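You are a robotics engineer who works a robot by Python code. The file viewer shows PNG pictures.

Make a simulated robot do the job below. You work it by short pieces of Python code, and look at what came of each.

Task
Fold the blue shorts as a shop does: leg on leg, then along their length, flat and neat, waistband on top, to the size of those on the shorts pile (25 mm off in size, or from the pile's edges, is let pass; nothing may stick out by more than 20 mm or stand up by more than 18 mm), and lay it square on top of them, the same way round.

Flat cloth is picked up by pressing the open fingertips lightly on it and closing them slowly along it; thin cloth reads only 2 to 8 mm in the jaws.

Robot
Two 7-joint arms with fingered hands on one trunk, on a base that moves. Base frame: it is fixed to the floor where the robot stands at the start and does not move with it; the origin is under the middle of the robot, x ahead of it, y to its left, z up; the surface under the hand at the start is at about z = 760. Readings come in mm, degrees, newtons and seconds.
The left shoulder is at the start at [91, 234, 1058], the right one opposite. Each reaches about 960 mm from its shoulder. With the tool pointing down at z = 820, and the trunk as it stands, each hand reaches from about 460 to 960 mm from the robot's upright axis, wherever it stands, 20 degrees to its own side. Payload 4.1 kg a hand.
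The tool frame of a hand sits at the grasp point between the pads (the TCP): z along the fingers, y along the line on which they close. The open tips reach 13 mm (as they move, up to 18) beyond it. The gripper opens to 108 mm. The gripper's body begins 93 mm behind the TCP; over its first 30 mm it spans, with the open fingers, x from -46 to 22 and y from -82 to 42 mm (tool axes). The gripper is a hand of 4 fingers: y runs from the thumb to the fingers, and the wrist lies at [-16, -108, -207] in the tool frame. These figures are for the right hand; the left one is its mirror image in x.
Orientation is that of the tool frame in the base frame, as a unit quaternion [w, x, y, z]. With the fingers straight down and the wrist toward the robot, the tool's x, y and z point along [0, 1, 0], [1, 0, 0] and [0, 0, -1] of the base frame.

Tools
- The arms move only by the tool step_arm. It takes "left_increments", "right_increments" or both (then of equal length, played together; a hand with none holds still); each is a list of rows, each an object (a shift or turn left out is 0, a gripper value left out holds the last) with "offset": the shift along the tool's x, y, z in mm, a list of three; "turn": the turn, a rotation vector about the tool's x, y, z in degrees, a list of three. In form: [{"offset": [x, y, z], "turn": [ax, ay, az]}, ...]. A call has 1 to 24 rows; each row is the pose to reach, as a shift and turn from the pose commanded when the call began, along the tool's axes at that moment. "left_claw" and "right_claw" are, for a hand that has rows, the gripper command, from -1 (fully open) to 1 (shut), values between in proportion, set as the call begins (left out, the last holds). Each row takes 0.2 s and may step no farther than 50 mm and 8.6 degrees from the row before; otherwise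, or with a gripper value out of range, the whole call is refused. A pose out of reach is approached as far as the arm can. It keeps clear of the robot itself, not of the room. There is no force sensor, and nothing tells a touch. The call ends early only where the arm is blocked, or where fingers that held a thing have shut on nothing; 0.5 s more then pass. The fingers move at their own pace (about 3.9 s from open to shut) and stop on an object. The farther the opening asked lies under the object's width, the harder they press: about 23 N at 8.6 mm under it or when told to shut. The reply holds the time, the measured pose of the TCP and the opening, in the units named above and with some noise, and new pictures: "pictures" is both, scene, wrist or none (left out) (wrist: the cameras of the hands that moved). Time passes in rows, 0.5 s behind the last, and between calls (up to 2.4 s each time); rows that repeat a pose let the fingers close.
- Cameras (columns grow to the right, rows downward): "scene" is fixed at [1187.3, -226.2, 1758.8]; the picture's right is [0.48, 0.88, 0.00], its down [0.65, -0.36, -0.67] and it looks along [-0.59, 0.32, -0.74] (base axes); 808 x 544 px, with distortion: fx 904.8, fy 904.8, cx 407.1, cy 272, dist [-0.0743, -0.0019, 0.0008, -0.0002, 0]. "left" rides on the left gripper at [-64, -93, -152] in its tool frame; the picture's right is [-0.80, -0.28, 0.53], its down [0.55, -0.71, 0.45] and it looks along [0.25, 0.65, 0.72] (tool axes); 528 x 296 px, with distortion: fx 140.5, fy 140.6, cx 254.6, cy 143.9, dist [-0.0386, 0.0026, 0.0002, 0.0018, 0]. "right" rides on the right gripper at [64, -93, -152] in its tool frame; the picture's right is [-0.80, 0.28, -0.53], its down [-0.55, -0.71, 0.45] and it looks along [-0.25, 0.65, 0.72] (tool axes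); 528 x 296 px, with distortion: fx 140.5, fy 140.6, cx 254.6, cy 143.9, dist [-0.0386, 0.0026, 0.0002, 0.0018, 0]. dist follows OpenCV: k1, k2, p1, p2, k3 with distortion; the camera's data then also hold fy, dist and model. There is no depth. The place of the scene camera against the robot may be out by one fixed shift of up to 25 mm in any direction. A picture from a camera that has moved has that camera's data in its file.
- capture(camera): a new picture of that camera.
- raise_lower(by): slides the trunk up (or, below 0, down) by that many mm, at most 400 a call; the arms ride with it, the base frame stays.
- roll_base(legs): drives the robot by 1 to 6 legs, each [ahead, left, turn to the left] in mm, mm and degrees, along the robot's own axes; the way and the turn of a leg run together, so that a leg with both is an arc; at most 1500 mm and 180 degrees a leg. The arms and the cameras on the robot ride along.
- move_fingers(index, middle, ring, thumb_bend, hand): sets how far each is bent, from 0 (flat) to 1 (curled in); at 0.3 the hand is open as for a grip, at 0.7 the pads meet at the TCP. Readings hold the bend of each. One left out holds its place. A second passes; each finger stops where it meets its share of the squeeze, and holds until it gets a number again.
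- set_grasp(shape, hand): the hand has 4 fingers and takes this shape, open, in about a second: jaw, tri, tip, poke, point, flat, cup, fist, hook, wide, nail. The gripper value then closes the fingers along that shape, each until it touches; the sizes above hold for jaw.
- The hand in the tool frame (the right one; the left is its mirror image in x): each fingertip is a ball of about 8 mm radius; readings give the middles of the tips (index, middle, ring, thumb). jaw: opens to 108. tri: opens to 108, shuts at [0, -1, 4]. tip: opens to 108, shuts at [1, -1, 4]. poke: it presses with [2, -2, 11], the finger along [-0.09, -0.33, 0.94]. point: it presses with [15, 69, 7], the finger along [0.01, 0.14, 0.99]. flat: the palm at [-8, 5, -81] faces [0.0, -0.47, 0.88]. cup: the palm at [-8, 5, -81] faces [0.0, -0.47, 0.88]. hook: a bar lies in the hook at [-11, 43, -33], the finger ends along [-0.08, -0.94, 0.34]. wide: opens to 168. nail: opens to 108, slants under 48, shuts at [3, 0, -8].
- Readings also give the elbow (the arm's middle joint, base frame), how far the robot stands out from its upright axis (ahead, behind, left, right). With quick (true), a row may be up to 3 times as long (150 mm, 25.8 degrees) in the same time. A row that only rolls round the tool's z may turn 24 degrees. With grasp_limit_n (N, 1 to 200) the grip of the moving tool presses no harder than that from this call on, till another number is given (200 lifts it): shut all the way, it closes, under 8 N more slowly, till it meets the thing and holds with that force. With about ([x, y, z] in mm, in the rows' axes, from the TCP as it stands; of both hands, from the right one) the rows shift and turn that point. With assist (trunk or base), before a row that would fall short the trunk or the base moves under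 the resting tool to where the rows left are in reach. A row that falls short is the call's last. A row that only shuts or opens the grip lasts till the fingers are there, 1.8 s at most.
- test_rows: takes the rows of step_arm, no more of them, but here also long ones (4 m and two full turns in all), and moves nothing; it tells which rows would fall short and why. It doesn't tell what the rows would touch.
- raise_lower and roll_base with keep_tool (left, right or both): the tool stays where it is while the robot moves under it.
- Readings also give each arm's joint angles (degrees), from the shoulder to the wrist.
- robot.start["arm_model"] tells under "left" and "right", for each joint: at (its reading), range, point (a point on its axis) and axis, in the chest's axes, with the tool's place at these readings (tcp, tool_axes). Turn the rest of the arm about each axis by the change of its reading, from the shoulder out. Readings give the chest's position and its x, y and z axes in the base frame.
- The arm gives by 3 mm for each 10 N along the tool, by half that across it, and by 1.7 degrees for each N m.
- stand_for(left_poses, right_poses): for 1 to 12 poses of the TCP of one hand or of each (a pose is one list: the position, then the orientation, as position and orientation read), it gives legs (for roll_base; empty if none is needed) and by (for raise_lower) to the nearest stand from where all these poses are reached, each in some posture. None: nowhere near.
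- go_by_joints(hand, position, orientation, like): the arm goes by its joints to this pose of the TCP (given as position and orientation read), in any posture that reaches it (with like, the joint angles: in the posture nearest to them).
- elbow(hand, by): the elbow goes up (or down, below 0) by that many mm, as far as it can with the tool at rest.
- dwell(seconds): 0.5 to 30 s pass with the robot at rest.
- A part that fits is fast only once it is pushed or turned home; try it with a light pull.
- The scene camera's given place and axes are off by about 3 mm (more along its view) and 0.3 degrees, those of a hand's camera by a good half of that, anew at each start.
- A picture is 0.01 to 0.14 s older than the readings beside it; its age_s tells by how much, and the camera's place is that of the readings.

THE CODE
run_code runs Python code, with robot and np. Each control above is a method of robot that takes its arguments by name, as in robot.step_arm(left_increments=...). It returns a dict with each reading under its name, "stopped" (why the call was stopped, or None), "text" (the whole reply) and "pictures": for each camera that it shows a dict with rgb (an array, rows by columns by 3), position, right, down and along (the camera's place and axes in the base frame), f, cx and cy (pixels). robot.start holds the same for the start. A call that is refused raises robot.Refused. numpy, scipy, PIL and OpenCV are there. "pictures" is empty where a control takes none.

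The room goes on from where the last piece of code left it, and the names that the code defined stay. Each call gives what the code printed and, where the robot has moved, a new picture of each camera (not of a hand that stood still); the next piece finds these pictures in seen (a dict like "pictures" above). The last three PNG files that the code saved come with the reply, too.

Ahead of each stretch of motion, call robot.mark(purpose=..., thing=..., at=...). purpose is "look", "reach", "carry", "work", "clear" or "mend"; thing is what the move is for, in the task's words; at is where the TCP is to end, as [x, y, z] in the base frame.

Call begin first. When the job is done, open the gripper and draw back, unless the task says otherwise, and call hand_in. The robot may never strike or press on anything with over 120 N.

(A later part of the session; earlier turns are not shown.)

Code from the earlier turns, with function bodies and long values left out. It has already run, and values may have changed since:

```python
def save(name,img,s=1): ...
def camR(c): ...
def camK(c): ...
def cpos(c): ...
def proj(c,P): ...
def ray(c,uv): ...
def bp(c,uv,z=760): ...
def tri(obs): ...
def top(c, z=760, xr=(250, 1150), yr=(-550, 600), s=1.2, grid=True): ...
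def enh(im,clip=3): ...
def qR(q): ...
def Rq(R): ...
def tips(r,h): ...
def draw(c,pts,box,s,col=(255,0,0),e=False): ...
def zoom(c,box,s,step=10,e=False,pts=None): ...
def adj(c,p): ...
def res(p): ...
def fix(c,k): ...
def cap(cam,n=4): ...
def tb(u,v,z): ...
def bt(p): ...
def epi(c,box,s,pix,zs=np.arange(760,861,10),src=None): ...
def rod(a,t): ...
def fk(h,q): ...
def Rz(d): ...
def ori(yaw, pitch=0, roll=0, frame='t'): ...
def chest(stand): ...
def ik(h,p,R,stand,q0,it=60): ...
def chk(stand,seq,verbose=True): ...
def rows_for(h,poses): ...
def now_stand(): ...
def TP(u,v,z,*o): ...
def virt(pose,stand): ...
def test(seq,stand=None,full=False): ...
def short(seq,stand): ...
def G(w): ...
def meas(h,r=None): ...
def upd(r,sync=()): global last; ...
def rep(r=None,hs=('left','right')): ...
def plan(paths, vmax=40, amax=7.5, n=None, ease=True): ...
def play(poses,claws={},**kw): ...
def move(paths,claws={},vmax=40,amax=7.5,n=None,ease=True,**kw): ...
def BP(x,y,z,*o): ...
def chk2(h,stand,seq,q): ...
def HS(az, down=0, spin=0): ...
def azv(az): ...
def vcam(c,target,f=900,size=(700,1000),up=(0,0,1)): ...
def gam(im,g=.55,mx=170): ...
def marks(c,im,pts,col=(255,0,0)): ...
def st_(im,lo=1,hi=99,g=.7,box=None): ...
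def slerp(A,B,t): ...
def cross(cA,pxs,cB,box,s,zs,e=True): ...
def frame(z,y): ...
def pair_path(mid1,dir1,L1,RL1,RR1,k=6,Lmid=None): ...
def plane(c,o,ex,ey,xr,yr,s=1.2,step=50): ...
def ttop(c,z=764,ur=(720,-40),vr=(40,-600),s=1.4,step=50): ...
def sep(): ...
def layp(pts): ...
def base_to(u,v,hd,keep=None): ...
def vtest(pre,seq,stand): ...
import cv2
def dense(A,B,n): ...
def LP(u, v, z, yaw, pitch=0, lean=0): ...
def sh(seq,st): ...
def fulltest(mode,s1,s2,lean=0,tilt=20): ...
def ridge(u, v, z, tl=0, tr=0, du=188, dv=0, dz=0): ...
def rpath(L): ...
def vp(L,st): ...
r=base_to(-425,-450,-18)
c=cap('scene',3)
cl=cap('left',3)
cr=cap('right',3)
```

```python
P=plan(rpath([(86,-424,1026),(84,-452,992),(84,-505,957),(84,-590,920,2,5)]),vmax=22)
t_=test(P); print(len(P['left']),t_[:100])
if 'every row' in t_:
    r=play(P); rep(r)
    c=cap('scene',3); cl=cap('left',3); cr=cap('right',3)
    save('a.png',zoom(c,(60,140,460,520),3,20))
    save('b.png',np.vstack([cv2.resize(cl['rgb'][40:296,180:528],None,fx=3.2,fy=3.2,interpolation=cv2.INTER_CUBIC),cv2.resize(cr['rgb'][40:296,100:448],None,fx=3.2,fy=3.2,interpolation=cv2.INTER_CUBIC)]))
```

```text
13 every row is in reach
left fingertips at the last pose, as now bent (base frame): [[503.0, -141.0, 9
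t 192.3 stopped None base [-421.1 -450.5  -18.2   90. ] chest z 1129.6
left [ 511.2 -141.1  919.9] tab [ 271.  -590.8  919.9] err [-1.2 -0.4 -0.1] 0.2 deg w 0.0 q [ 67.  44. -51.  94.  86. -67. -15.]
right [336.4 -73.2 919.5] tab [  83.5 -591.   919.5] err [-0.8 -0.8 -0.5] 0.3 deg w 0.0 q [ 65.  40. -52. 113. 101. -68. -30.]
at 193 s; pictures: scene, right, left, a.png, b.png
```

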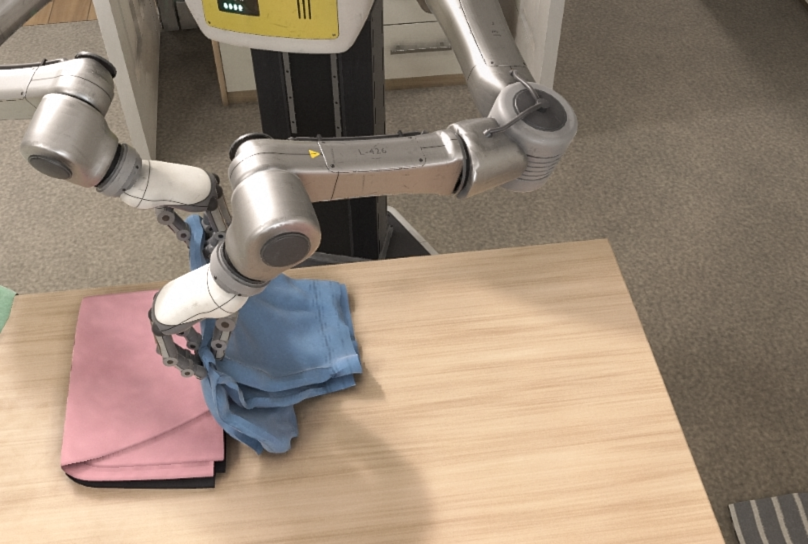

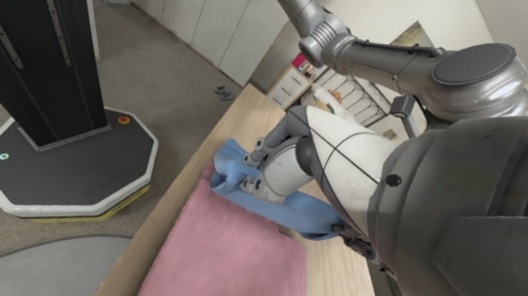

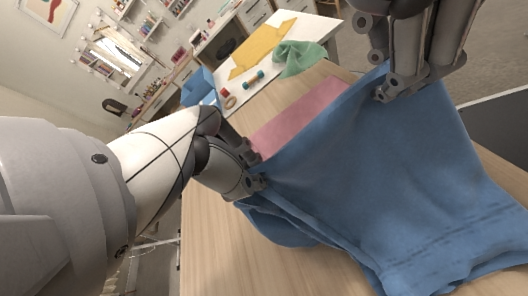

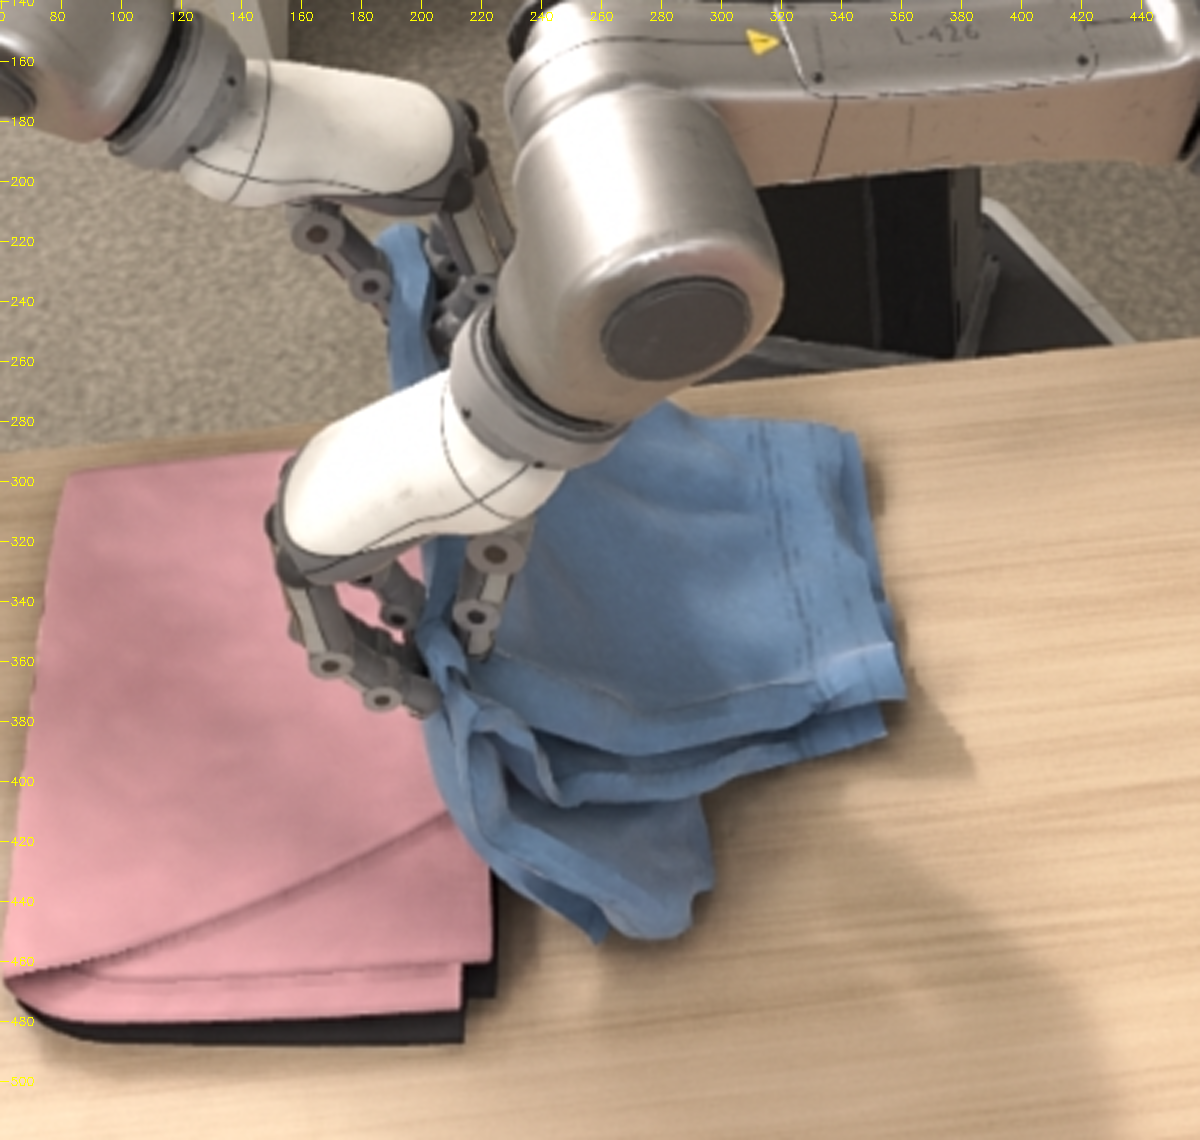

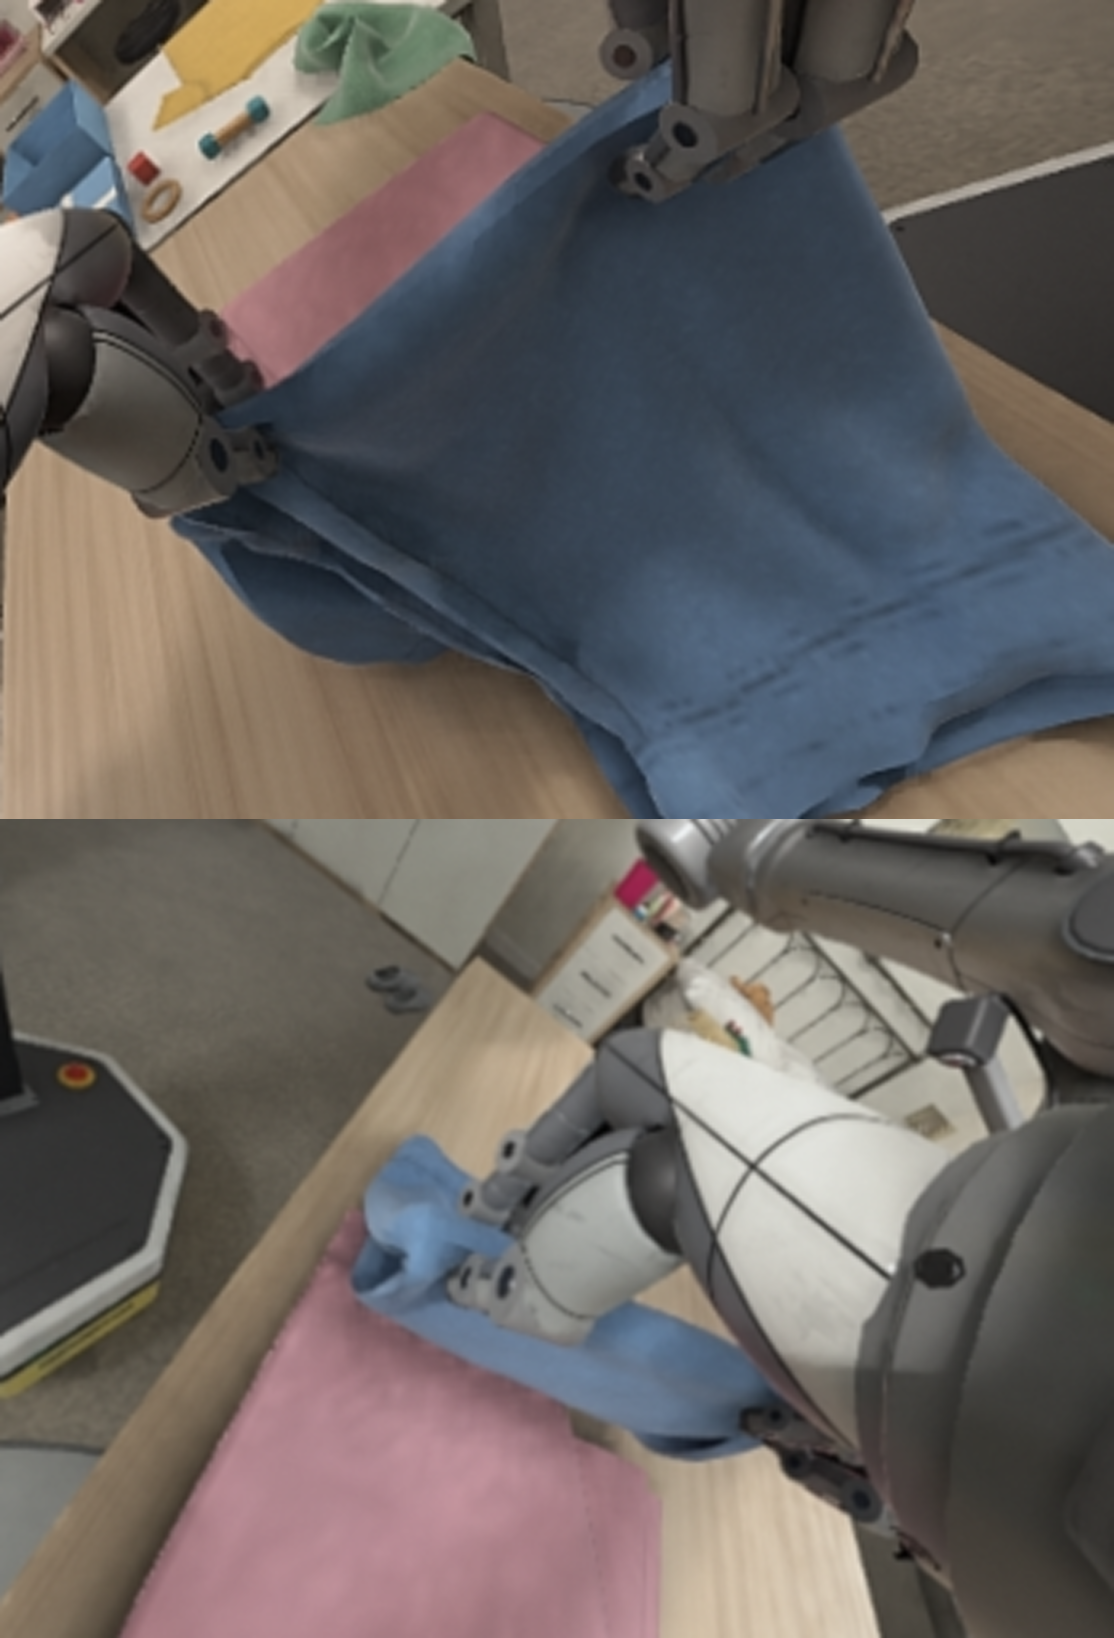

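```python
cr=cap('right',8)
save('b.png',zoom(cr,(190,125,350,250),7,10))
save('a.png',ttop(c,z=775,ur=(420,-20),vr=(-330,-840),s=2))
```

```text
at 193 s; pictures: b.png, a.png
```

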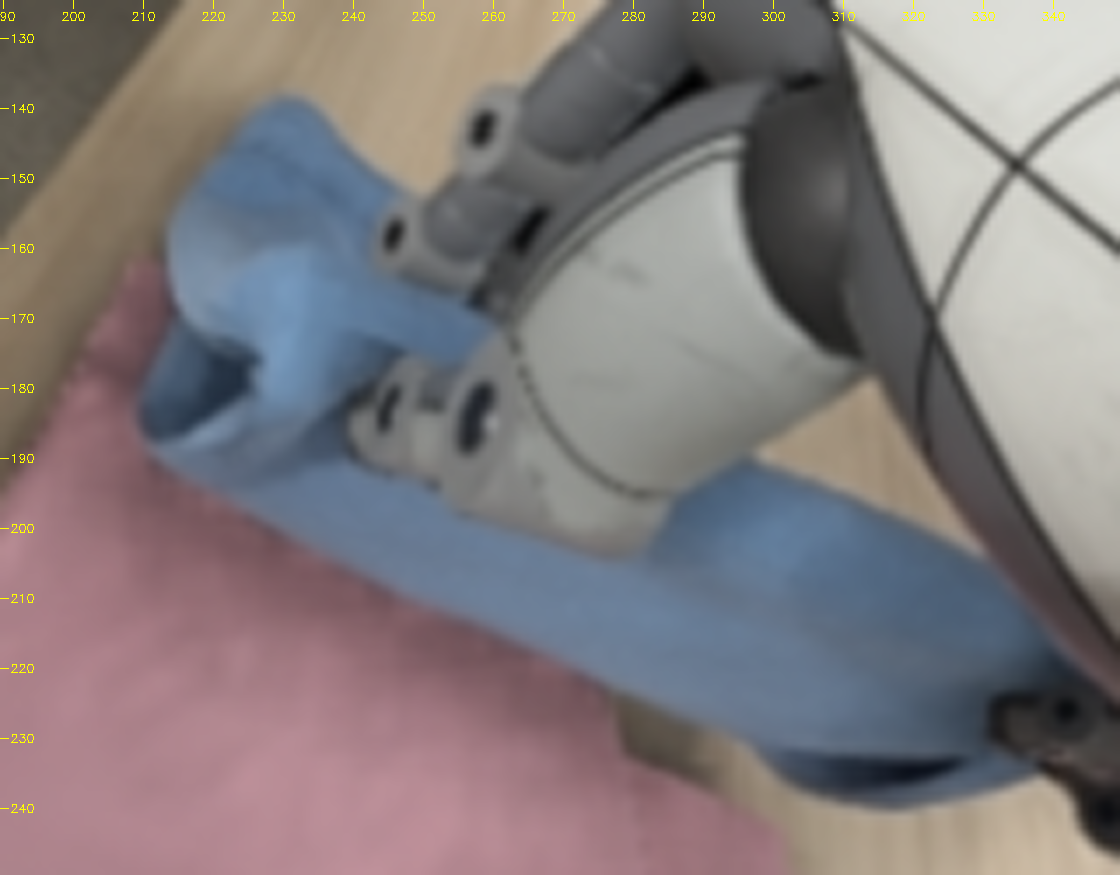

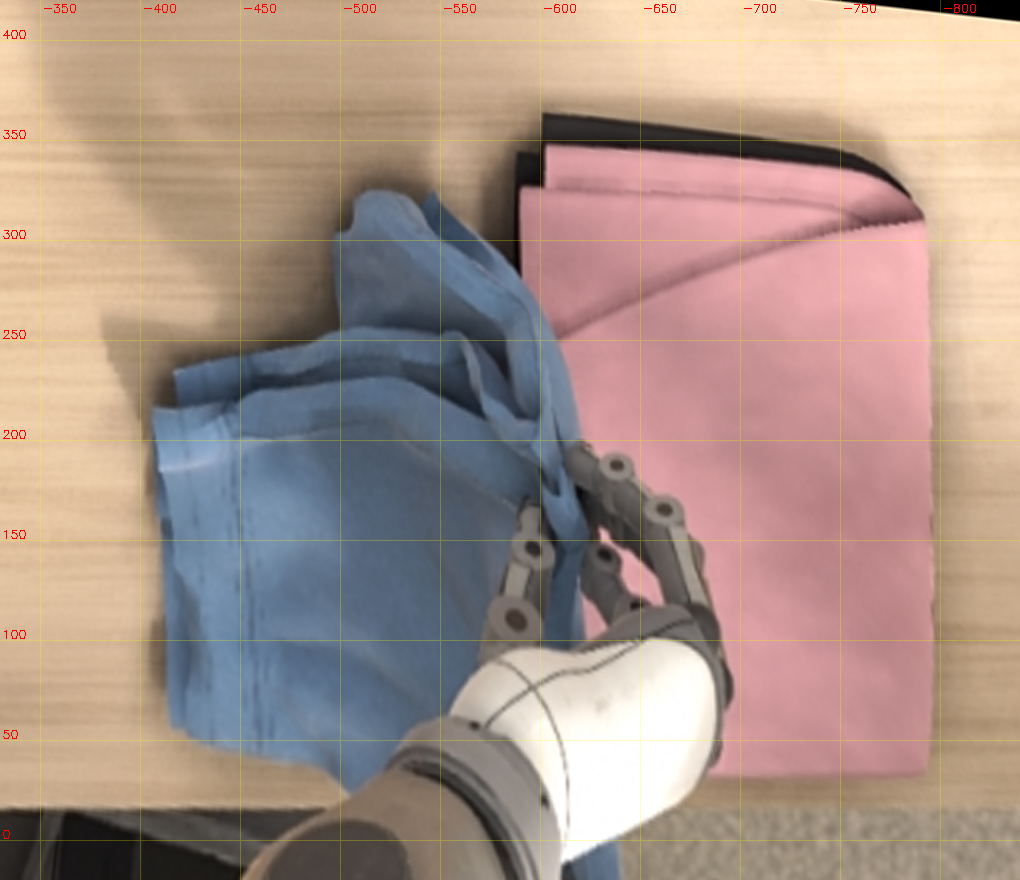

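```python
P=plan(rpath([(84,-680,872,10,15),(84,-742,832,17,24)]),vmax=22)
t_=test(P); print(len(P['left']),t_[:100])
if 'every row' in t_:
    r=play(P); rep(r)
    c=cap('scene',3); cl=cap('left',3); cr=cap('right',3)
    save('a.png',ttop(c,z=795,ur=(420,-20),vr=(-400,-880),s=2.2))
    save('b.png',np.vstack([cv2.resize(cl['rgb'][40:296,180:528],None,fx=3.2,fy=3.2,interpolation=cv2.INTER_CUBIC),cv2.resize(cr['rgb'][40:296,100:448],None,fx=3.2,fy=3.2,interpolation=cv2.INTER_CUBIC)]))
```

```text
10 every row is in reach
left fingertips at the last pose, as now bent (base frame): [[448.0, -281.0, 8
t 195.1 stopped None base [-421.1 -450.5  -18.2   90. ] chest z 1129.7
left [ 455.9 -283.3  832.1] tab [ 271.2 -743.4  832.1] err [-1.3 -1.   0.1] 0.2 deg w 0.0 q [ 79.  13. -63.  54.  79. -70. -20.]
right [ 281.  -215.   831.9] tab [  83.4 -743.3  831.9] err [-1.  -1.  -0.1] 0.1 deg w 0.0 q [ 46.  47. -39.  93. 122. -75. -69.]
at 195 s; pictures: scene, right, left, a.png, b.png
```

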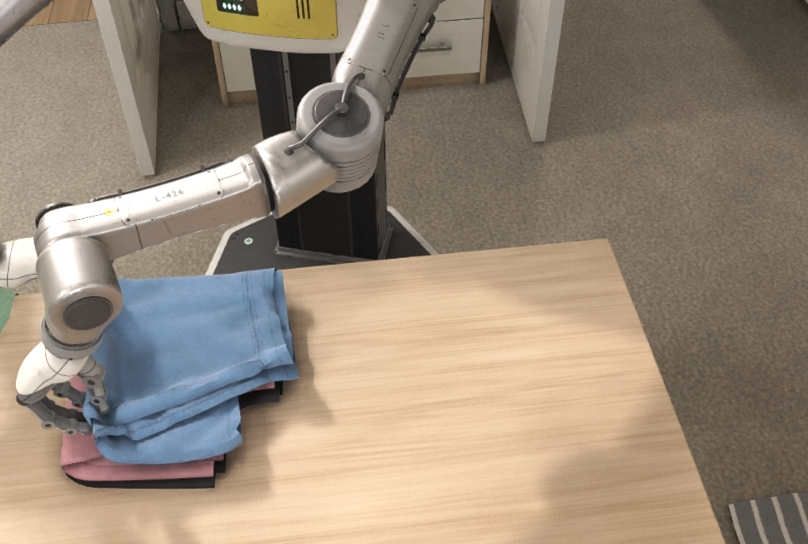

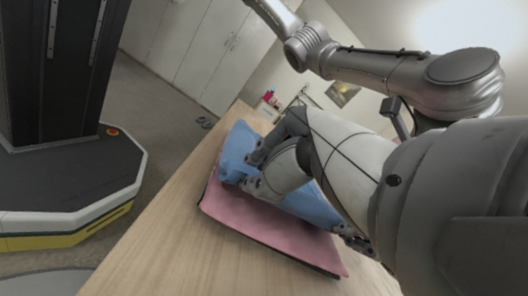

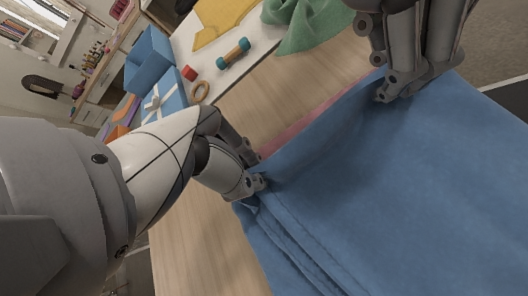

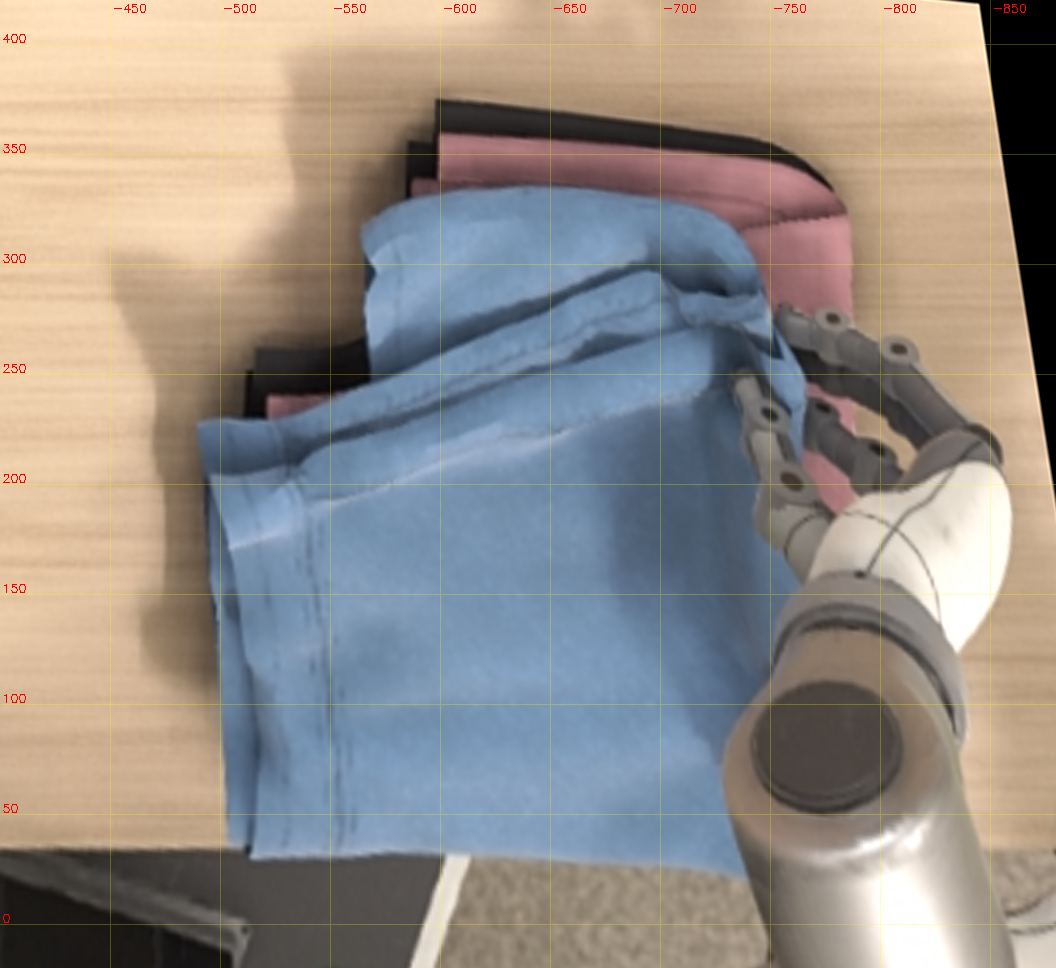

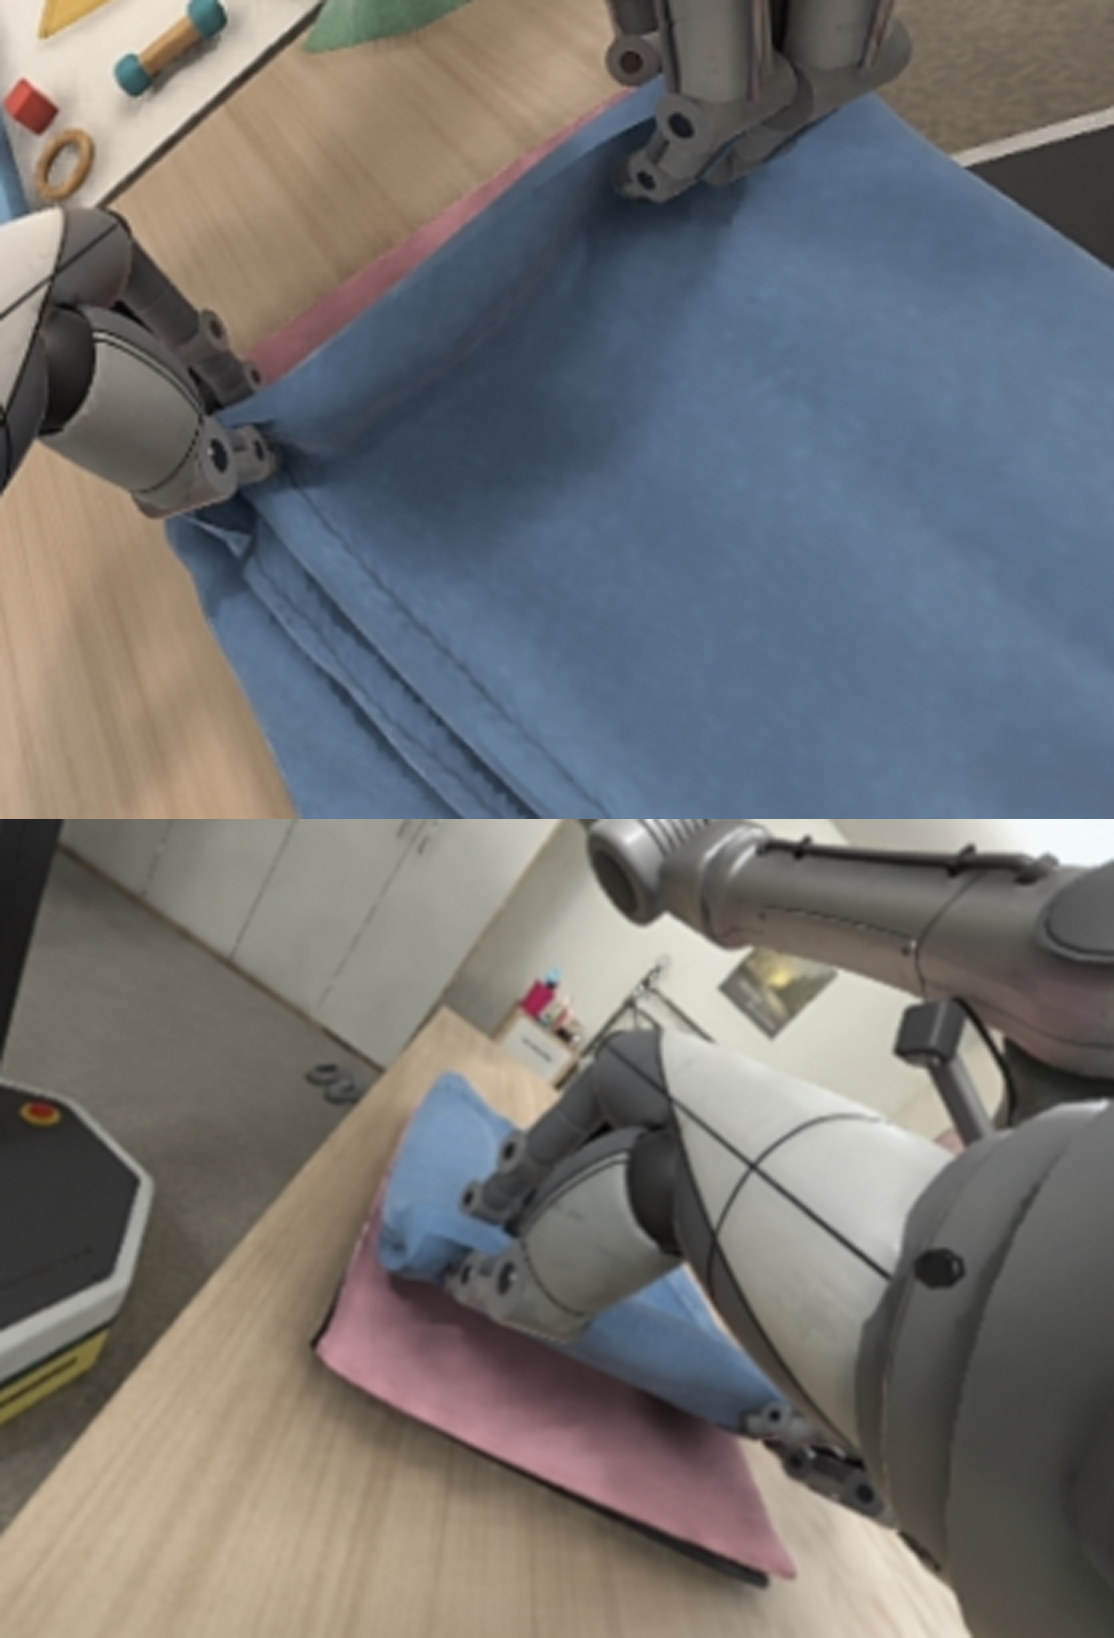

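```python
X,e=tri([(c,(275,268.5)),(cr,(239,119))]); print(bt(X),e)
P=plan(rpath([(86,-763,814,20,27,188,-3)]),n=4)
t_=test(P); print(len(P['left']),t_[:100])
if 'every row' in t_:
    r=play(P); rep(r)
    c=cap('scene',4); cl=cap('left',3); cr=cap('right',6)
    save('a.png',ttop(c,z=803,ur=(420,-20),vr=(-400,-880),s=2.2))
    save('b.png',zoom(cr,(170,100,370,290),6,10))
    save('c.png',zoom(c,(0,240,340,520),4,20))
```

```text
[  45.74 -511.59  809.74] [np.float64(0.1), np.float64(0.1)]
4 every row is in reach
left fingertips at the last pose, as now bent (base frame): [[442.0, -304.0, 8
t 196.8 stopped None base [-421.1 -450.4  -18.2   90. ] chest z 1127.2
left [ 450.2 -308.9  813.4] tab [ 275.1 -769.3  813.4] err [-0.1 -3.5 -0.6] 0.3 deg w 0.0 q [ 86.  -1. -66.  25.  86. -69. -33.]
right [ 275.9 -234.8  815.6] tab [  85.8 -763.6  815.6] err [-0.4 -0.5  1.6] 0.5 deg w 0.0 q [ 45.  46. -37.  87. 125. -79. -75.]
at 197 s; pictures: scene, right, left, a.png, b.png, c.png
```

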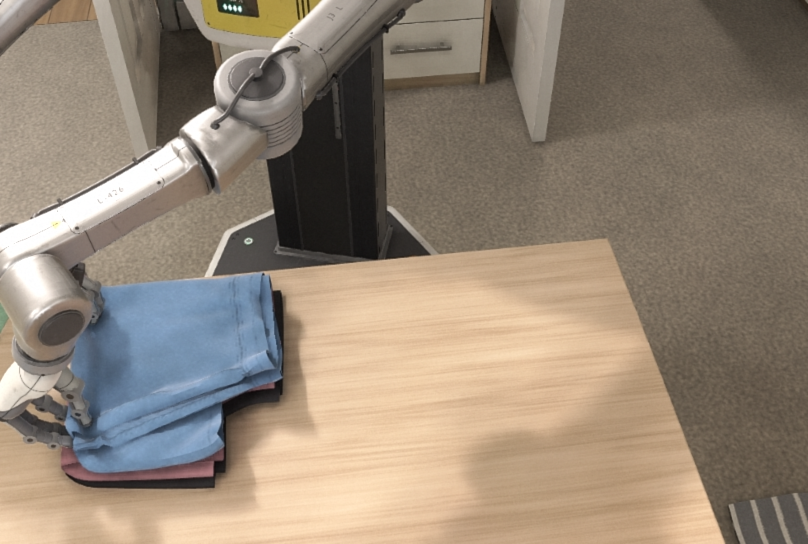

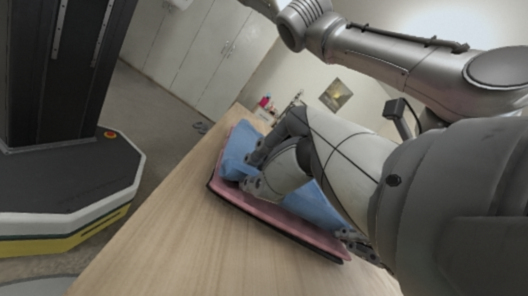

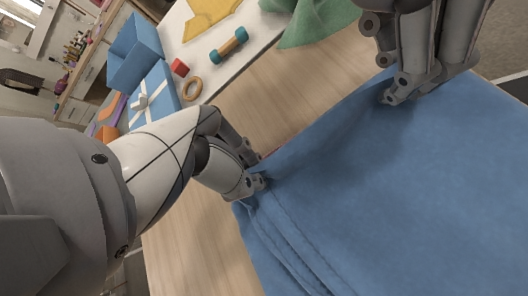

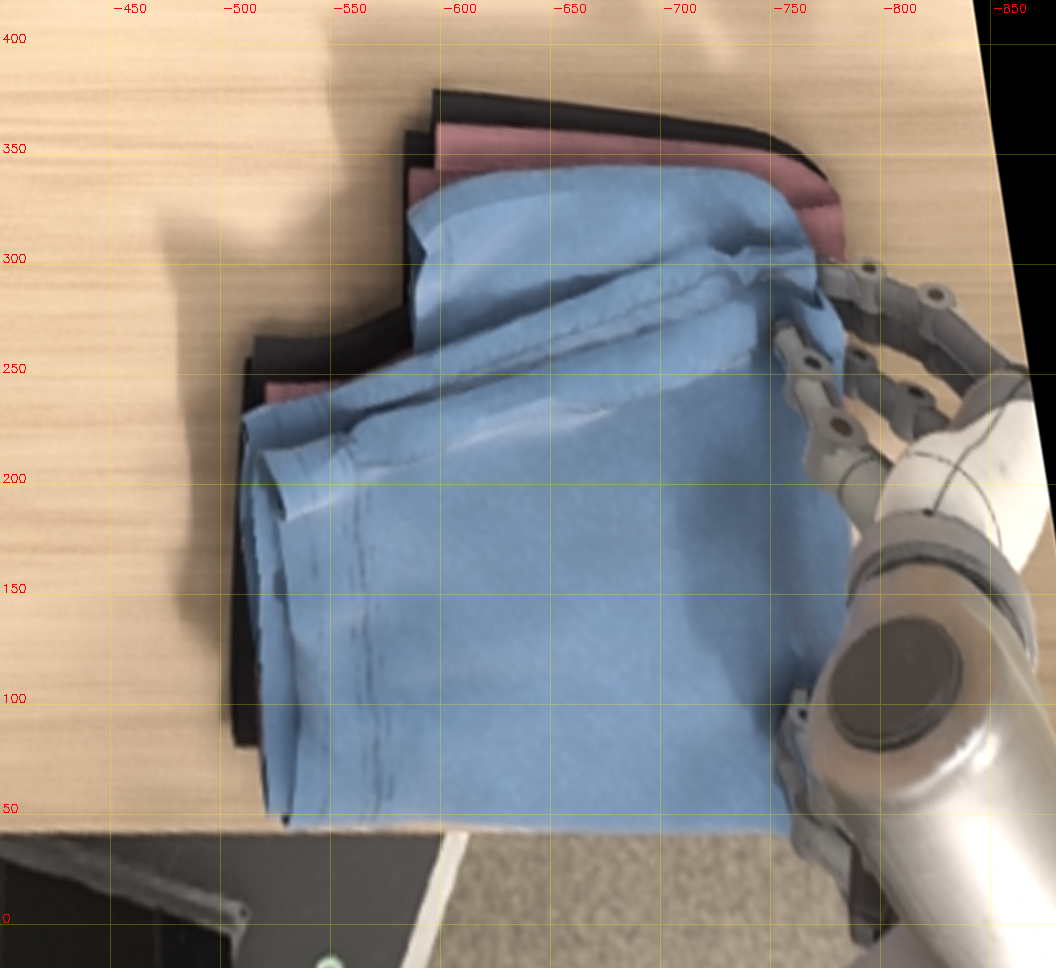

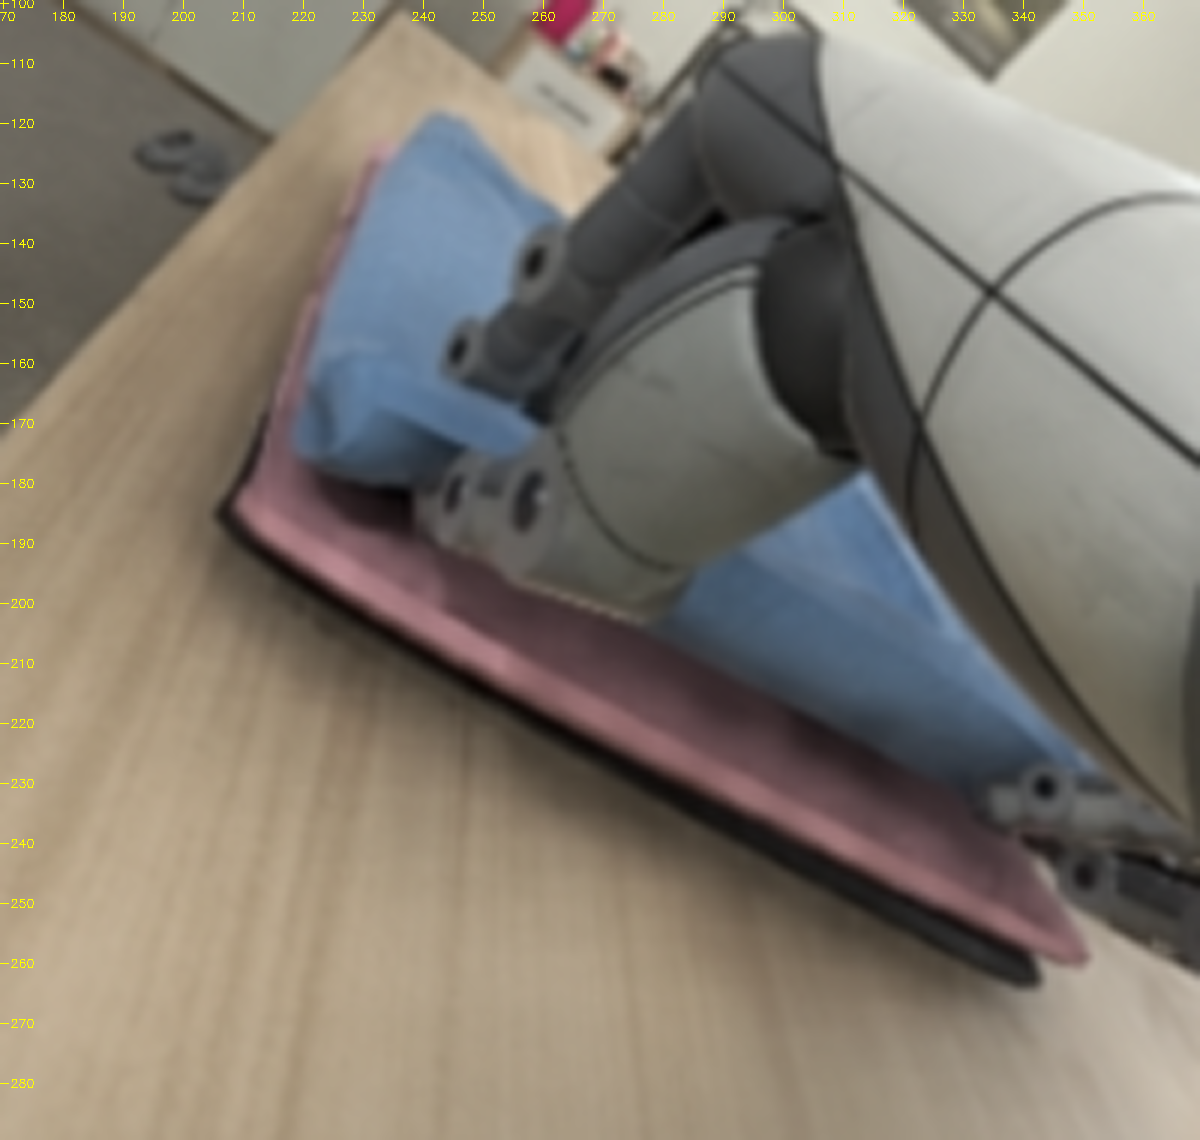

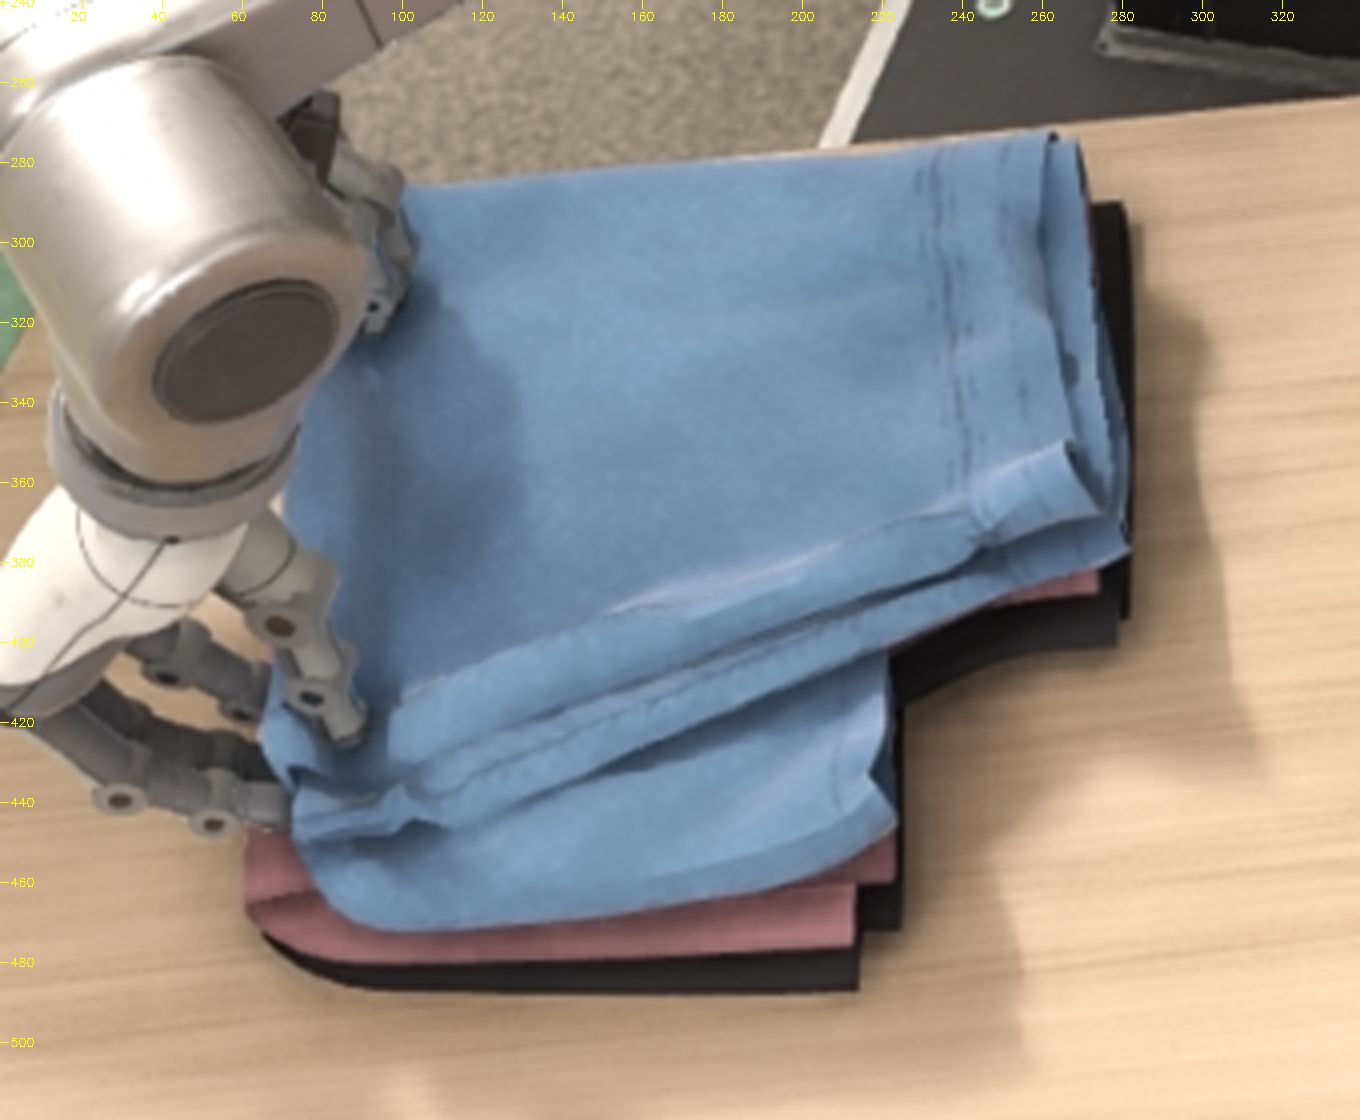

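```python
P1=plan(rpath([(86,-783,826,12,22,188,-1)]),n=8,ease=False)
W=rpath([(86,-790,860,6,15,188,0),(80,-785,930,0,8,185,0)])
t_=test({h:P1[h]+W[h] for h in W}) if False else test({h:[P1[h][3],P1[h][-1]]+W[h] for h in W}); print(t_[:300])
if 'every row' in t_:
    robot.mark(purpose='clear',thing='blue shorts',at=[float(x) for x in tb(80,-785,930)])
    r=play(P1,{'left':G(46),'right':G(46)}); rep(r)
    c=cap('scene',3); cl=cap('left',3); cr=cap('right',4)
    save('b.png',np.vstack([cv2.resize(cl['rgb'][40:296,180:528],None,fx=3.2,fy=3.2,interpolation=cv2.INTER_CUBIC),cv2.resize(cr['rgb'][40:296,100:448],None,fx=3.2,fy=3.2,interpolation=cv2.INTER_CUBIC)]))
    save('c.png',zoom(c,(0,240,340,520),4,20))
```

```text
every row is in reach
left fingertips at the last pose, as now bent (base frame): [[426.0, -320.0, 925.0], [442.0, -329.0, 927.0], [459.0, -332.0, 930.0], [440.0, -306.0, 927.0]]
right fingertips at the last pose, as now bent (base frame): [[254.0, -247.0, 926.0], [275.0, -254.0, 926.0], [289.0, -26
t 199.7 stopped None base [-421.1 -450.5  -18.2   90. ] chest z 1129.1
left [ 443.1 -322.4  826.4] tab [ 273.4 -784.5  826.4] err [-0.7 -0.2  0.4] 0.3 deg w 46.0 q [ 81.   8. -64.  44.  84. -64. -25.]
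right [ 269.  -253.6  826.2] tab [  86.2 -783.6  826.2] err [ 0.  -0.6  0.2] 0.2 deg w 45.5 q [ 47.  49. -39.  88. 123. -79. -72.]
at 200 s; pictures: scene, right, left, b.png, c.png
```

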